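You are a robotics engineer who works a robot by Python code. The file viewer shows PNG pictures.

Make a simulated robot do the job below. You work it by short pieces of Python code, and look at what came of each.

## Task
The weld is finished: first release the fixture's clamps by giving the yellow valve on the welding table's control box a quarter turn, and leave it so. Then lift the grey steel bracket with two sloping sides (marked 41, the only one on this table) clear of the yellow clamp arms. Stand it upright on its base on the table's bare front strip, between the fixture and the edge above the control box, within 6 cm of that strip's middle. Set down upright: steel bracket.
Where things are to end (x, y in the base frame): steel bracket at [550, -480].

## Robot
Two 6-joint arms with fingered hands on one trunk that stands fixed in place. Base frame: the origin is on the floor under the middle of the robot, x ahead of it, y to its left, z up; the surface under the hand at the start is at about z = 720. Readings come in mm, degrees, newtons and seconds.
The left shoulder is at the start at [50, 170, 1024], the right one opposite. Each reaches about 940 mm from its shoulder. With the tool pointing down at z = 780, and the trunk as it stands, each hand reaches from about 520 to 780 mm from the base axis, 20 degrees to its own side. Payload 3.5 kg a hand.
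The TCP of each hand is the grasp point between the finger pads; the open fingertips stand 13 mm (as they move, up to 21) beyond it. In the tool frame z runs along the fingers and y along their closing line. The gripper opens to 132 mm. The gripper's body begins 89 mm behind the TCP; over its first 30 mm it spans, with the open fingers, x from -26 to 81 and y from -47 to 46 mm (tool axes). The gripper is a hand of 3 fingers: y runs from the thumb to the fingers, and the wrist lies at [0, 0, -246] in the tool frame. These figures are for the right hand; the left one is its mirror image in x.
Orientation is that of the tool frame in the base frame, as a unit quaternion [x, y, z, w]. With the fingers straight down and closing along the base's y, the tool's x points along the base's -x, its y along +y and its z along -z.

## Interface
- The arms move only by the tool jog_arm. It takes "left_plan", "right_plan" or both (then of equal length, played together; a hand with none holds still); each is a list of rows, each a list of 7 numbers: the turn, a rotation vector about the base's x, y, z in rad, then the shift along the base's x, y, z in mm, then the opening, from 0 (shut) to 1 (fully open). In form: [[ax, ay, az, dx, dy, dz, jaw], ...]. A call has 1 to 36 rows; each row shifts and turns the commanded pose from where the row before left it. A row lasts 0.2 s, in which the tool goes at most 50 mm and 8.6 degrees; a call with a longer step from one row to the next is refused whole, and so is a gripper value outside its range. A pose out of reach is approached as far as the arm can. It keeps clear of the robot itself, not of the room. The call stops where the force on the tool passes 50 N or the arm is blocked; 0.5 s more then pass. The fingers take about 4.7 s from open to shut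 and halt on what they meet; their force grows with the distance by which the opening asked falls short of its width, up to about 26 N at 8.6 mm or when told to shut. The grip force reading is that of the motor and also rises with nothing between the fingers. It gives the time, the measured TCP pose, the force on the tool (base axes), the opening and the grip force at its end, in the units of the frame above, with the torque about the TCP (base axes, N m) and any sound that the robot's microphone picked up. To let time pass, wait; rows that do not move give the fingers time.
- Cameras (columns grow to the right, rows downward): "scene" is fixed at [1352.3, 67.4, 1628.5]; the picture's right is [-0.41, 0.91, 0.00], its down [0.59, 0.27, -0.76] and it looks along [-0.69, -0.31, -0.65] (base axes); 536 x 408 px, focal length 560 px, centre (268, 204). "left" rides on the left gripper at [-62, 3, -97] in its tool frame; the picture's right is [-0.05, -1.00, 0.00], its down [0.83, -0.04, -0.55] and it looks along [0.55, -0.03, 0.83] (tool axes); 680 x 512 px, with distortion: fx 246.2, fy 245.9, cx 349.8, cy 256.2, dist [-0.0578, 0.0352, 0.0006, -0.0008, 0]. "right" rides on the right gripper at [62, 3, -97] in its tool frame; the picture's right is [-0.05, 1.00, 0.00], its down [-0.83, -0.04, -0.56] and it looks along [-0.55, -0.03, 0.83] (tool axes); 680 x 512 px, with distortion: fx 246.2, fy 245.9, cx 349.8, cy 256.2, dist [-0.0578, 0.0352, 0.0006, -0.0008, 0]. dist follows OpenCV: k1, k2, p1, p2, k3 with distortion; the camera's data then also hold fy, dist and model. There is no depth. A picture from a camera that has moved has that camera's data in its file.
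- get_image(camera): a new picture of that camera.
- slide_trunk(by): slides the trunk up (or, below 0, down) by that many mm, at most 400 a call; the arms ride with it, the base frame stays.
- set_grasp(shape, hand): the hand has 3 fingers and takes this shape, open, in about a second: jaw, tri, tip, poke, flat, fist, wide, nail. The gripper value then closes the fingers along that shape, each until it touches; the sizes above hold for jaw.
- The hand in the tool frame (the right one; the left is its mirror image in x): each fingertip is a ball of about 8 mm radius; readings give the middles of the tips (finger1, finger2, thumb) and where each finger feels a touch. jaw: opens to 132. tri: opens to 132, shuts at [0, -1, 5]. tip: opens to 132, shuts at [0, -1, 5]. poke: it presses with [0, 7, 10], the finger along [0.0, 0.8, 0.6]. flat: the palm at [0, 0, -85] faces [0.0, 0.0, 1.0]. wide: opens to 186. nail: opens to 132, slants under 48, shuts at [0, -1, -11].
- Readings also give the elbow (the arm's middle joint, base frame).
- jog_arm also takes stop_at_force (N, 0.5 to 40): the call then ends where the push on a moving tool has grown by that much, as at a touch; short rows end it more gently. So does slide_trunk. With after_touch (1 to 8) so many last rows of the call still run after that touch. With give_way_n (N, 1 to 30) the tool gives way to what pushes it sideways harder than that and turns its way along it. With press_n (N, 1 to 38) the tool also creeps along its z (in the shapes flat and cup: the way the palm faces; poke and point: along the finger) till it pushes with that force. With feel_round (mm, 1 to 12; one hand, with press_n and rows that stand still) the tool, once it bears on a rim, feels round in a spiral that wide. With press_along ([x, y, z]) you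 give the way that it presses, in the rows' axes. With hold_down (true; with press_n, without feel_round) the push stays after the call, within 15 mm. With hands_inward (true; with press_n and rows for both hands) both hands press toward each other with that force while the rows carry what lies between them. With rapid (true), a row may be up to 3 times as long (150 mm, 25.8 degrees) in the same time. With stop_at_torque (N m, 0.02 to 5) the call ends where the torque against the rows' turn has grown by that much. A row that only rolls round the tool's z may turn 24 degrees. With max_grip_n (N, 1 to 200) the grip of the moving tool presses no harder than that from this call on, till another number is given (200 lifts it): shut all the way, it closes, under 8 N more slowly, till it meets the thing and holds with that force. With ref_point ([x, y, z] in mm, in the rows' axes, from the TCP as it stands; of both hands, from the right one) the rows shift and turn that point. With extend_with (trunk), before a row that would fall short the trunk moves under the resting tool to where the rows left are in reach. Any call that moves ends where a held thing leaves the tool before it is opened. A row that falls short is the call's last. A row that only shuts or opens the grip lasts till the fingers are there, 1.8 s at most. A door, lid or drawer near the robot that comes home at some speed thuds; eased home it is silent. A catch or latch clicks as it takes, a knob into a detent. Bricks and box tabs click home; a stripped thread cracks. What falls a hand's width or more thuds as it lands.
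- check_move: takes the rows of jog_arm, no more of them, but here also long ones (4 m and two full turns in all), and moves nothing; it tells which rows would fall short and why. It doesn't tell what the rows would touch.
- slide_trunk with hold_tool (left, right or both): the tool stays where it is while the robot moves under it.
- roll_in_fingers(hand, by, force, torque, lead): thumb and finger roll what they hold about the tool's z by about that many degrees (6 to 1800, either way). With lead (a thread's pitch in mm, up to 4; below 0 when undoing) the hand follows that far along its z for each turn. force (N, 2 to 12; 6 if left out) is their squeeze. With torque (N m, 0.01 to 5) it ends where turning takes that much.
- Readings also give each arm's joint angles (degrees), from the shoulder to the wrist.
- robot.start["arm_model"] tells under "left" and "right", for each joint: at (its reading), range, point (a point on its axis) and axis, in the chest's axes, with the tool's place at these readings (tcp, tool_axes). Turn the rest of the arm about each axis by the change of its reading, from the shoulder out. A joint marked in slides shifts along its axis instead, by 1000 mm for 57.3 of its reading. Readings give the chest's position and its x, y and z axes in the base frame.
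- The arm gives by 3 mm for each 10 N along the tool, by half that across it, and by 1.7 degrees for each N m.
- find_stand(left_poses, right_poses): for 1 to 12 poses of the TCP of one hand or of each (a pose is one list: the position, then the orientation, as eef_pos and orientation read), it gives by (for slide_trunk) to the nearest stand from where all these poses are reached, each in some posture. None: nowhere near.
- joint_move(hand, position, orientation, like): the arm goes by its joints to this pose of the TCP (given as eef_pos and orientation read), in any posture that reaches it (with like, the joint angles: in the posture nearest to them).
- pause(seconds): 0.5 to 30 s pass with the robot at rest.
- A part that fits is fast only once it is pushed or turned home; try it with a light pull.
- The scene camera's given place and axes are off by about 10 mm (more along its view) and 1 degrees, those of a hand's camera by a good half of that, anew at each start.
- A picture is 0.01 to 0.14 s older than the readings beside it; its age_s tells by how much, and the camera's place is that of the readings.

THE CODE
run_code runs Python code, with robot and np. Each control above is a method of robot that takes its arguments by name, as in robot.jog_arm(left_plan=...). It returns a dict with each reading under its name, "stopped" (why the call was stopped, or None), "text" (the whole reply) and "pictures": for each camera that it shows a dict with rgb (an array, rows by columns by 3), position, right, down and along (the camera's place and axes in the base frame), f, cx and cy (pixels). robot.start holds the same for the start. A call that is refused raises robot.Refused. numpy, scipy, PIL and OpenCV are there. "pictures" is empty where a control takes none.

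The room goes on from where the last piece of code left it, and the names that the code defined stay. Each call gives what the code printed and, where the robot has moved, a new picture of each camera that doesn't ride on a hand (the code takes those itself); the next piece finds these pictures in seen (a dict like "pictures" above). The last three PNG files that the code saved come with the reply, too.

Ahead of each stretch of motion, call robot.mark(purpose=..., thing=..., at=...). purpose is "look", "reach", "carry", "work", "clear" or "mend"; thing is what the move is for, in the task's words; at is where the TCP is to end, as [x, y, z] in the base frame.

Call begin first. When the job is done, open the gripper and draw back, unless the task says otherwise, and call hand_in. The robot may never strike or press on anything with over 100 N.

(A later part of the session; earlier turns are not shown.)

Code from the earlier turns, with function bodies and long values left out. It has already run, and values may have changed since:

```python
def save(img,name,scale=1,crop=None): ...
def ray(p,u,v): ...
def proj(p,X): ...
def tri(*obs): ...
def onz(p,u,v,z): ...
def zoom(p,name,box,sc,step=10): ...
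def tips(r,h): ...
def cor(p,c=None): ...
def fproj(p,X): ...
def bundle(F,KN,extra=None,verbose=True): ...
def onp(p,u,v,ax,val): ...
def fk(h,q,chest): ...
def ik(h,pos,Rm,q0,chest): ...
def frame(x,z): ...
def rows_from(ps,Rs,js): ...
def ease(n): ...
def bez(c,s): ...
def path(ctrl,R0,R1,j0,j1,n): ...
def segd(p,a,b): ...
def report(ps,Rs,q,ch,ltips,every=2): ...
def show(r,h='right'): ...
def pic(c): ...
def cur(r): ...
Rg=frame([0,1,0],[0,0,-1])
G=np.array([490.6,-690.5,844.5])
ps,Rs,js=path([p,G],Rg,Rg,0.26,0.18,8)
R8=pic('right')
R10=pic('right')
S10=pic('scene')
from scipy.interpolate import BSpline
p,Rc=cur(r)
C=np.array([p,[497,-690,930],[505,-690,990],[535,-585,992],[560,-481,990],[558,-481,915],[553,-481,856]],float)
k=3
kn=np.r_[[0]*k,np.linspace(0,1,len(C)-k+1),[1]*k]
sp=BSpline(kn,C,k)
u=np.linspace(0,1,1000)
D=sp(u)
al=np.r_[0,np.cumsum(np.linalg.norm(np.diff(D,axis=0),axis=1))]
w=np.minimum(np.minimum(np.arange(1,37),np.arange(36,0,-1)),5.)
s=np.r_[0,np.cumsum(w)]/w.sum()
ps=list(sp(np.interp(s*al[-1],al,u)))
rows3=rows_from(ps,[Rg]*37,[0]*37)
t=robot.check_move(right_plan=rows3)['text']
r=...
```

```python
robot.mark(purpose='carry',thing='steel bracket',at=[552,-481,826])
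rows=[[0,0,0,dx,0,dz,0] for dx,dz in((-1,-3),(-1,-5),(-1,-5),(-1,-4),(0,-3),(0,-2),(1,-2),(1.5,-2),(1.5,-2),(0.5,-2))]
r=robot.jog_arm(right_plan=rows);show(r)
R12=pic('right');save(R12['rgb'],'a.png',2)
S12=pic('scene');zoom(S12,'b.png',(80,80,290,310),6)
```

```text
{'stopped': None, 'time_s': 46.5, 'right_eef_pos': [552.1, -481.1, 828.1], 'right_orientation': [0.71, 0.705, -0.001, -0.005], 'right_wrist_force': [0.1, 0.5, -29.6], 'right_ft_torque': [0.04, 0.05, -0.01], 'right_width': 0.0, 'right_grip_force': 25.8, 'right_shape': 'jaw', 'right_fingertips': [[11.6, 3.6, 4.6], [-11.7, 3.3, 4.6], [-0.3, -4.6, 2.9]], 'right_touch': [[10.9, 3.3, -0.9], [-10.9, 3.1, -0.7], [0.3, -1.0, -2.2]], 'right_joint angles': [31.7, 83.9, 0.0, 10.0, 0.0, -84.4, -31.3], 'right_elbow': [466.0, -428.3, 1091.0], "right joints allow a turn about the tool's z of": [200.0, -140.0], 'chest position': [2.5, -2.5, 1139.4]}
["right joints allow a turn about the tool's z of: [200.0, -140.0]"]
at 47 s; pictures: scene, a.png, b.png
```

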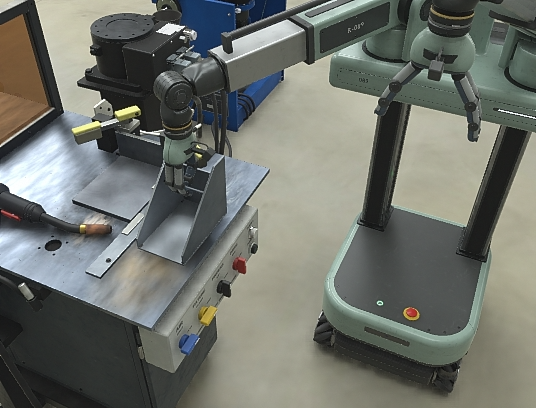

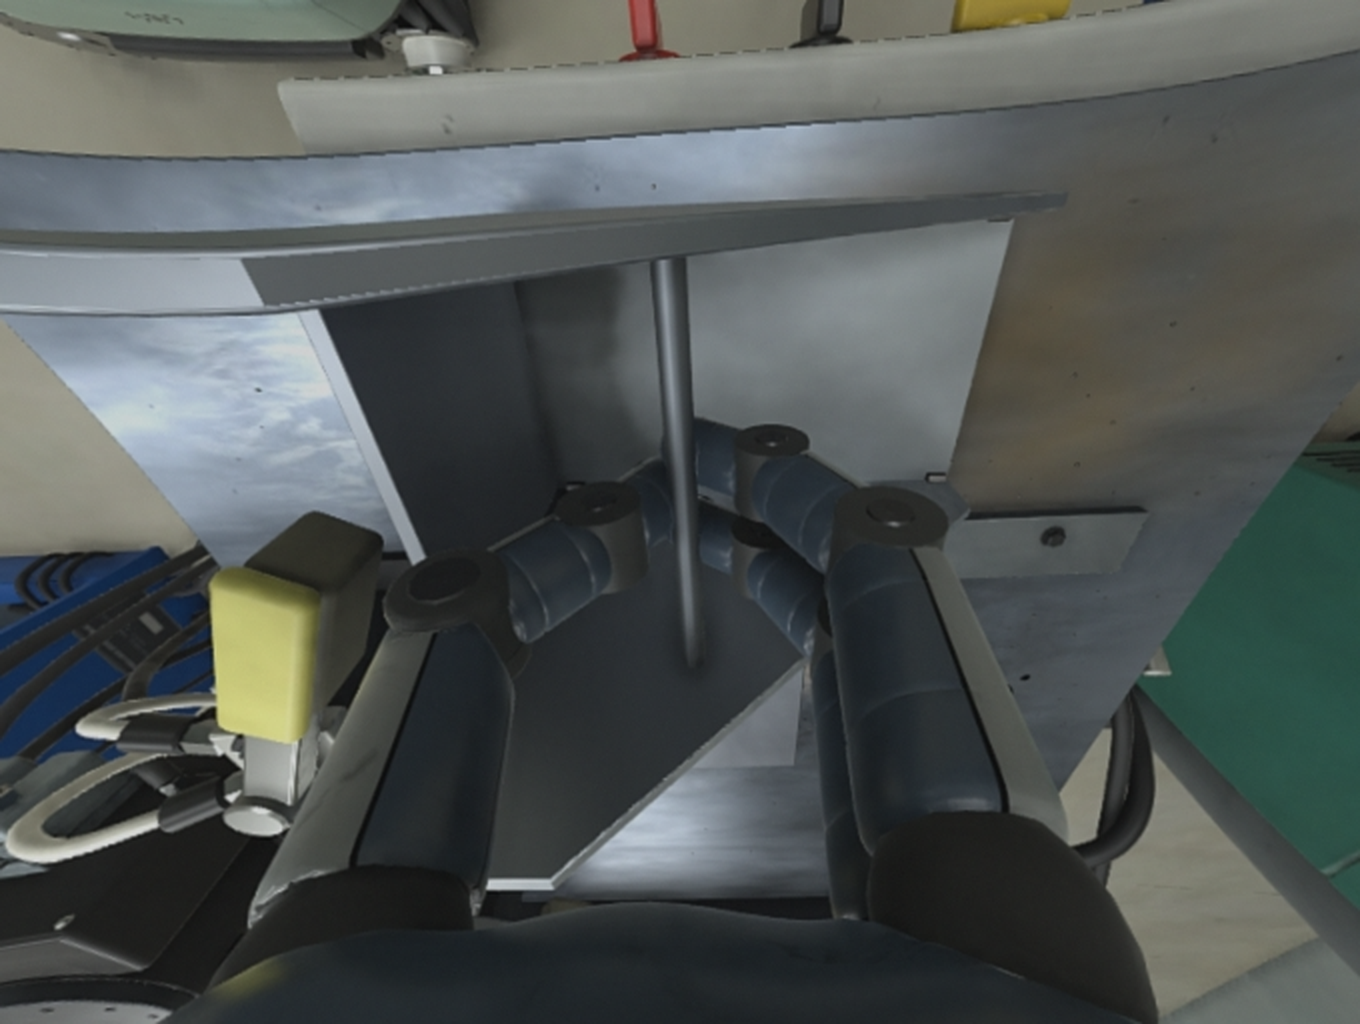

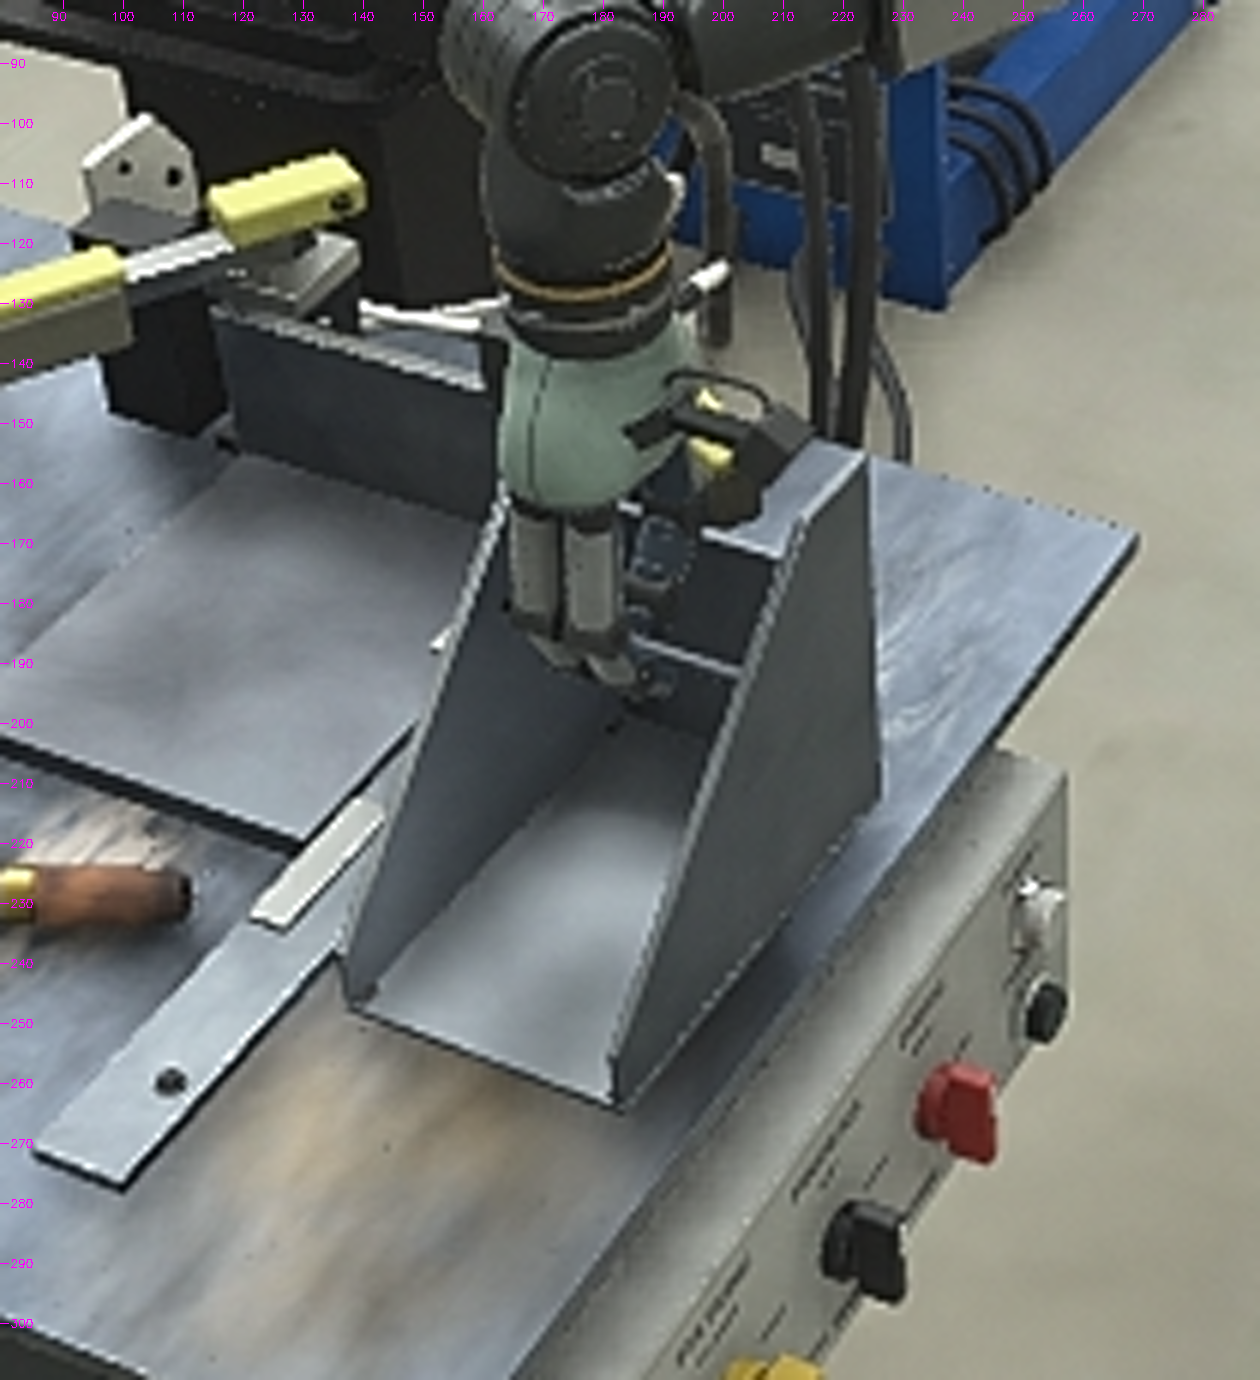

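```python
robot.mark(purpose='carry',thing='steel bracket',at=[552,-481,822])
r=robot.jog_arm(right_plan=[[0,0,0,0,0,-2,0]]*4);show(r)
```

```text
{'stopped': None, 'time_s': 47.6, 'right_eef_pos': [552.6, -481.1, 825.9], 'right_orientation': [0.71, 0.705, 0.0, -0.004], 'right_wrist_force': [-0.5, 0.6, -15.1], 'right_ft_torque': [0.0, 0.0, 0.0], 'right_width': 0.0, 'right_grip_force': 25.3, 'right_shape': 'jaw', 'right_fingertips': [[11.8, 3.3, 4.2], [-12.0, 3.0, 3.7], [-0.6, -3.9, 2.9]], 'right_touch': [[10.3, 2.9, -2.1], [-10.5, 3.3, -0.5], [-0.8, -1.1, -2.0]], 'right_joint angles': [31.7, 83.7, 0.0, 10.0, 0.0, -84.1, -31.3], 'right_elbow': [470.0, -429.6, 1084.3], "right joints allow a turn about the tool's z of": [200.0, -140.0], 'chest position': [-0.3, -0.6, 1138.4]}
["right joints allow a turn about the tool's z of: [200.0, -140.0]"]
at 48 s; pictures: scene
```

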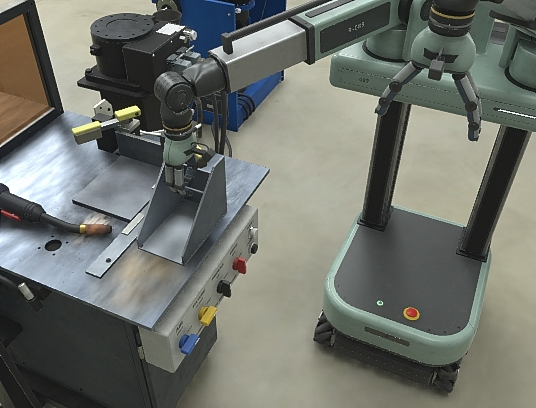

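```python
robot.mark(purpose='clear',thing='steel bracket',at=[552,-481,990])
r=robot.jog_arm(right_plan=[[0,0,0,0,0,-2,0],[0,0,0,0,0,-2,0],[0,0,0,0,0,0,0.25]]);show(r)
if r['right_width']>22 and np.linalg.norm(r['right_wrist_force'])<5:
    d=np.diff(ease(12))*170
    jw=[.27,.29,.32,.36,.40,.44,.48,.52,.56,.60,.64,.68]
    r=robot.jog_arm(right_plan=[[0,0,0,0,0,float(a),j] for a,j in zip(d,jw)]);show(r)
R13=pic('right');save(R13['rgb'],'a.png',2)
S13=pic('scene');zoom(S13,'b.png',(80,110,290,370),6)
```

```text
{'stopped': None, 'time_s': 49.9, 'right_eef_pos': [552.8, -481.1, 814.4], 'right_orientation': [0.71, 0.705, -0.001, -0.003], 'right_wrist_force': [-0.8, -0.2, 0.6], 'right_ft_torque': [0.01, 0.02, 0.01], 'right_width': 33.2, 'right_grip_force': 0.0, 'right_shape': 'jaw', 'right_fingertips': [[11.9, 24.3, 4.6], [-11.9, 24.5, 5.4], [-0.3, -25.0, 3.9]], 'right_joint angles': [31.7, 82.5, 0.0, 10.2, 0.0, -82.9, -31.3], 'right_elbow': [468.7, -429.7, 1073.0], "right joints allow a turn about the tool's z of": [200.0, -140.0], 'chest position': [-0.3, -1.4, 1139.5]}
["right joints allow a turn about the tool's z of: [200.0, -140.0]"]
{'stopped': None, 'time_s': 52.7, 'right_eef_pos': [553.4, -479.4, 983.3], 'right_orientation': [0.71, 0.704, -0.001, -0.003], 'right_wrist_force': [0.1, -0.4, -0.6], 'right_ft_torque': [-0.02, 0.02, -0.01], 'right_width': 86.2, 'right_grip_force': 0.1, 'right_shape': 'jaw', 'right_fingertips': [[12.0, 51.6, 5.1], [-12.3, 51.7, 4.9], [0.3, -54.4, 3.8]], 'right_joint angles': [31.7, 98.8, 0.0, 10.3, 0.0, -99.2, -31.3], 'right_elbow': [471.4, -431.3, 1216.3], "right joints allow a turn about the tool's z of": [200.0, -140.0], 'chest position': [-0.4, -1.3, 1139.5]}
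["right joints allow a turn about the tool's z of: [200.0, -140.0]"]
at 53 s; pictures: scene, a.png, b.png
```

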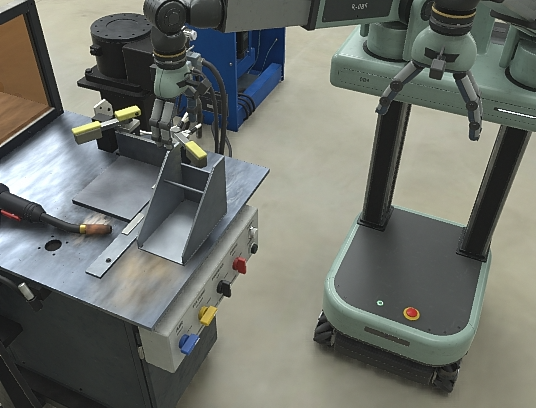

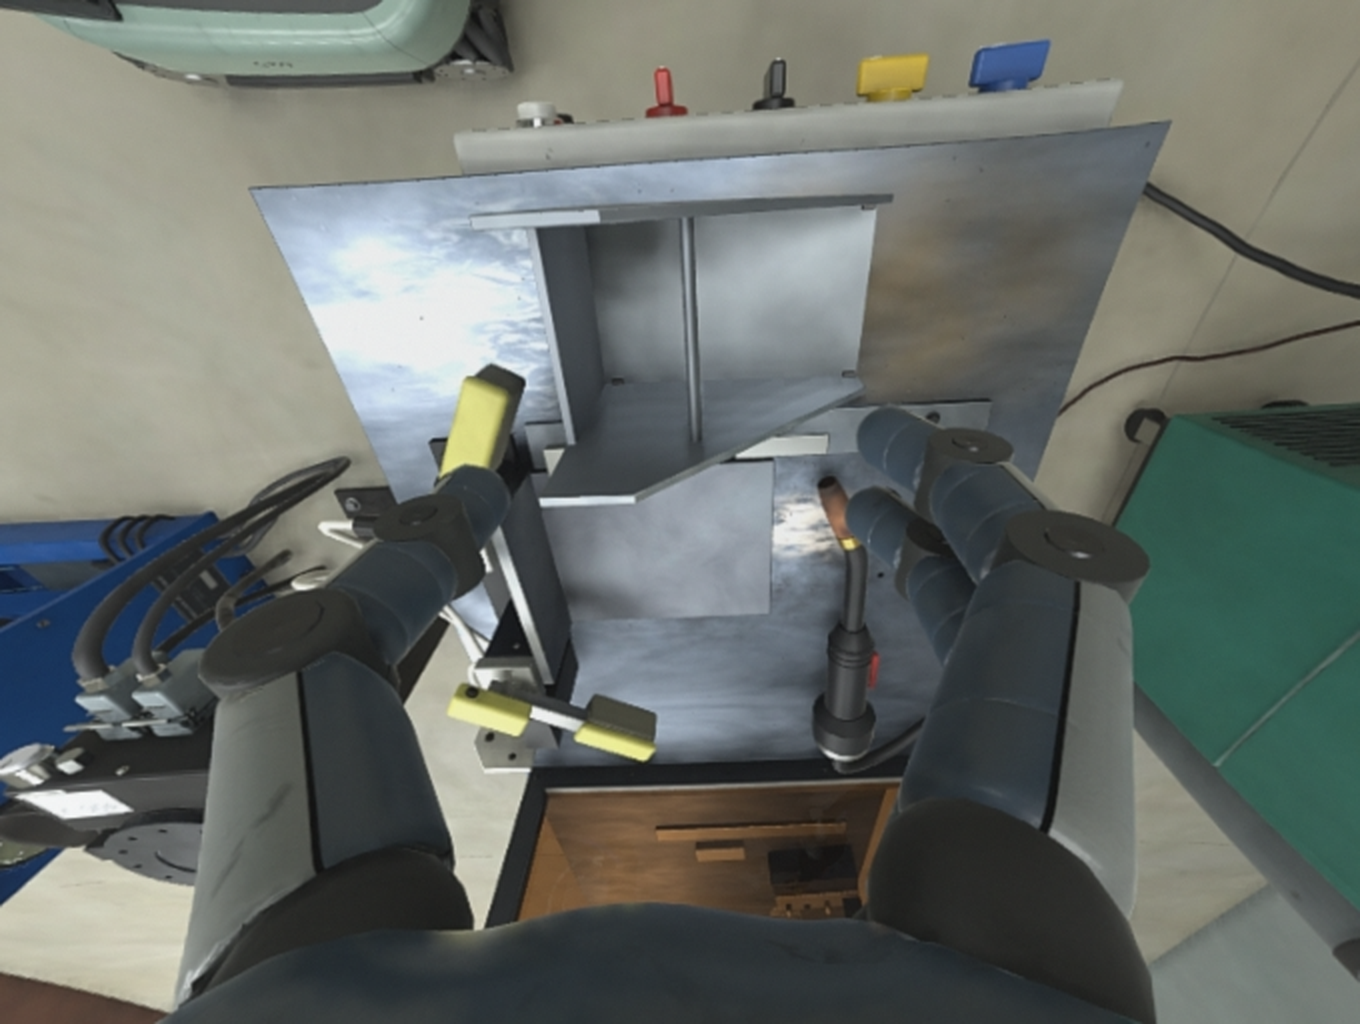

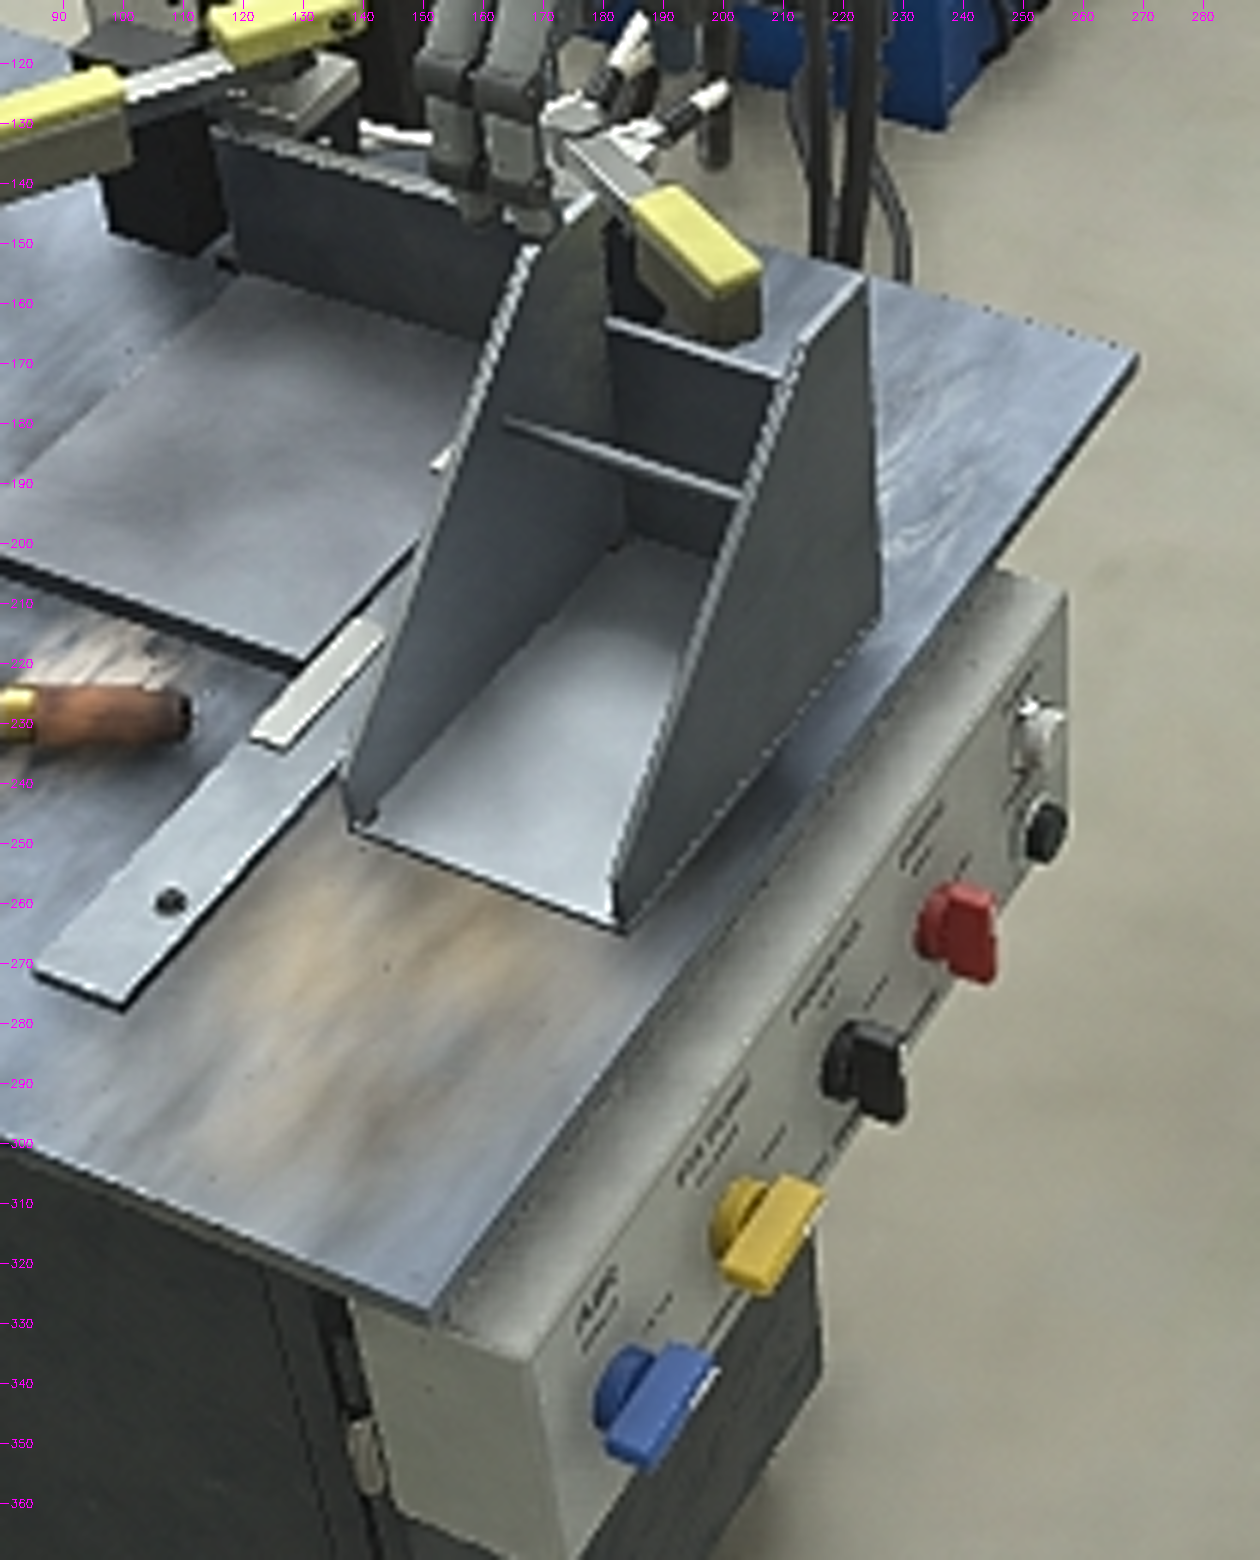

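```python
a=onp(S13,138,248,2,722);b=onp(S13,183.5,264.7,2,722);c=onp(S13,226.3,212.5,2,722)
print(a,b,c,'centre',(a+c)/2,'off',np.linalg.norm(((a+c)/2)[:2]-[550,-480]))
```

```text
[ 673.4 -543.2  722. ] [ 673.8 -424.7  722. ] [ 483.7 -419.3  722. ] centre [ 578.55 -481.25  722.  ] off 28.57735117186331
at 53 s; pictures: none, as the robot has not moved
```

Request:
hand_in()

```text
Handed in.
```

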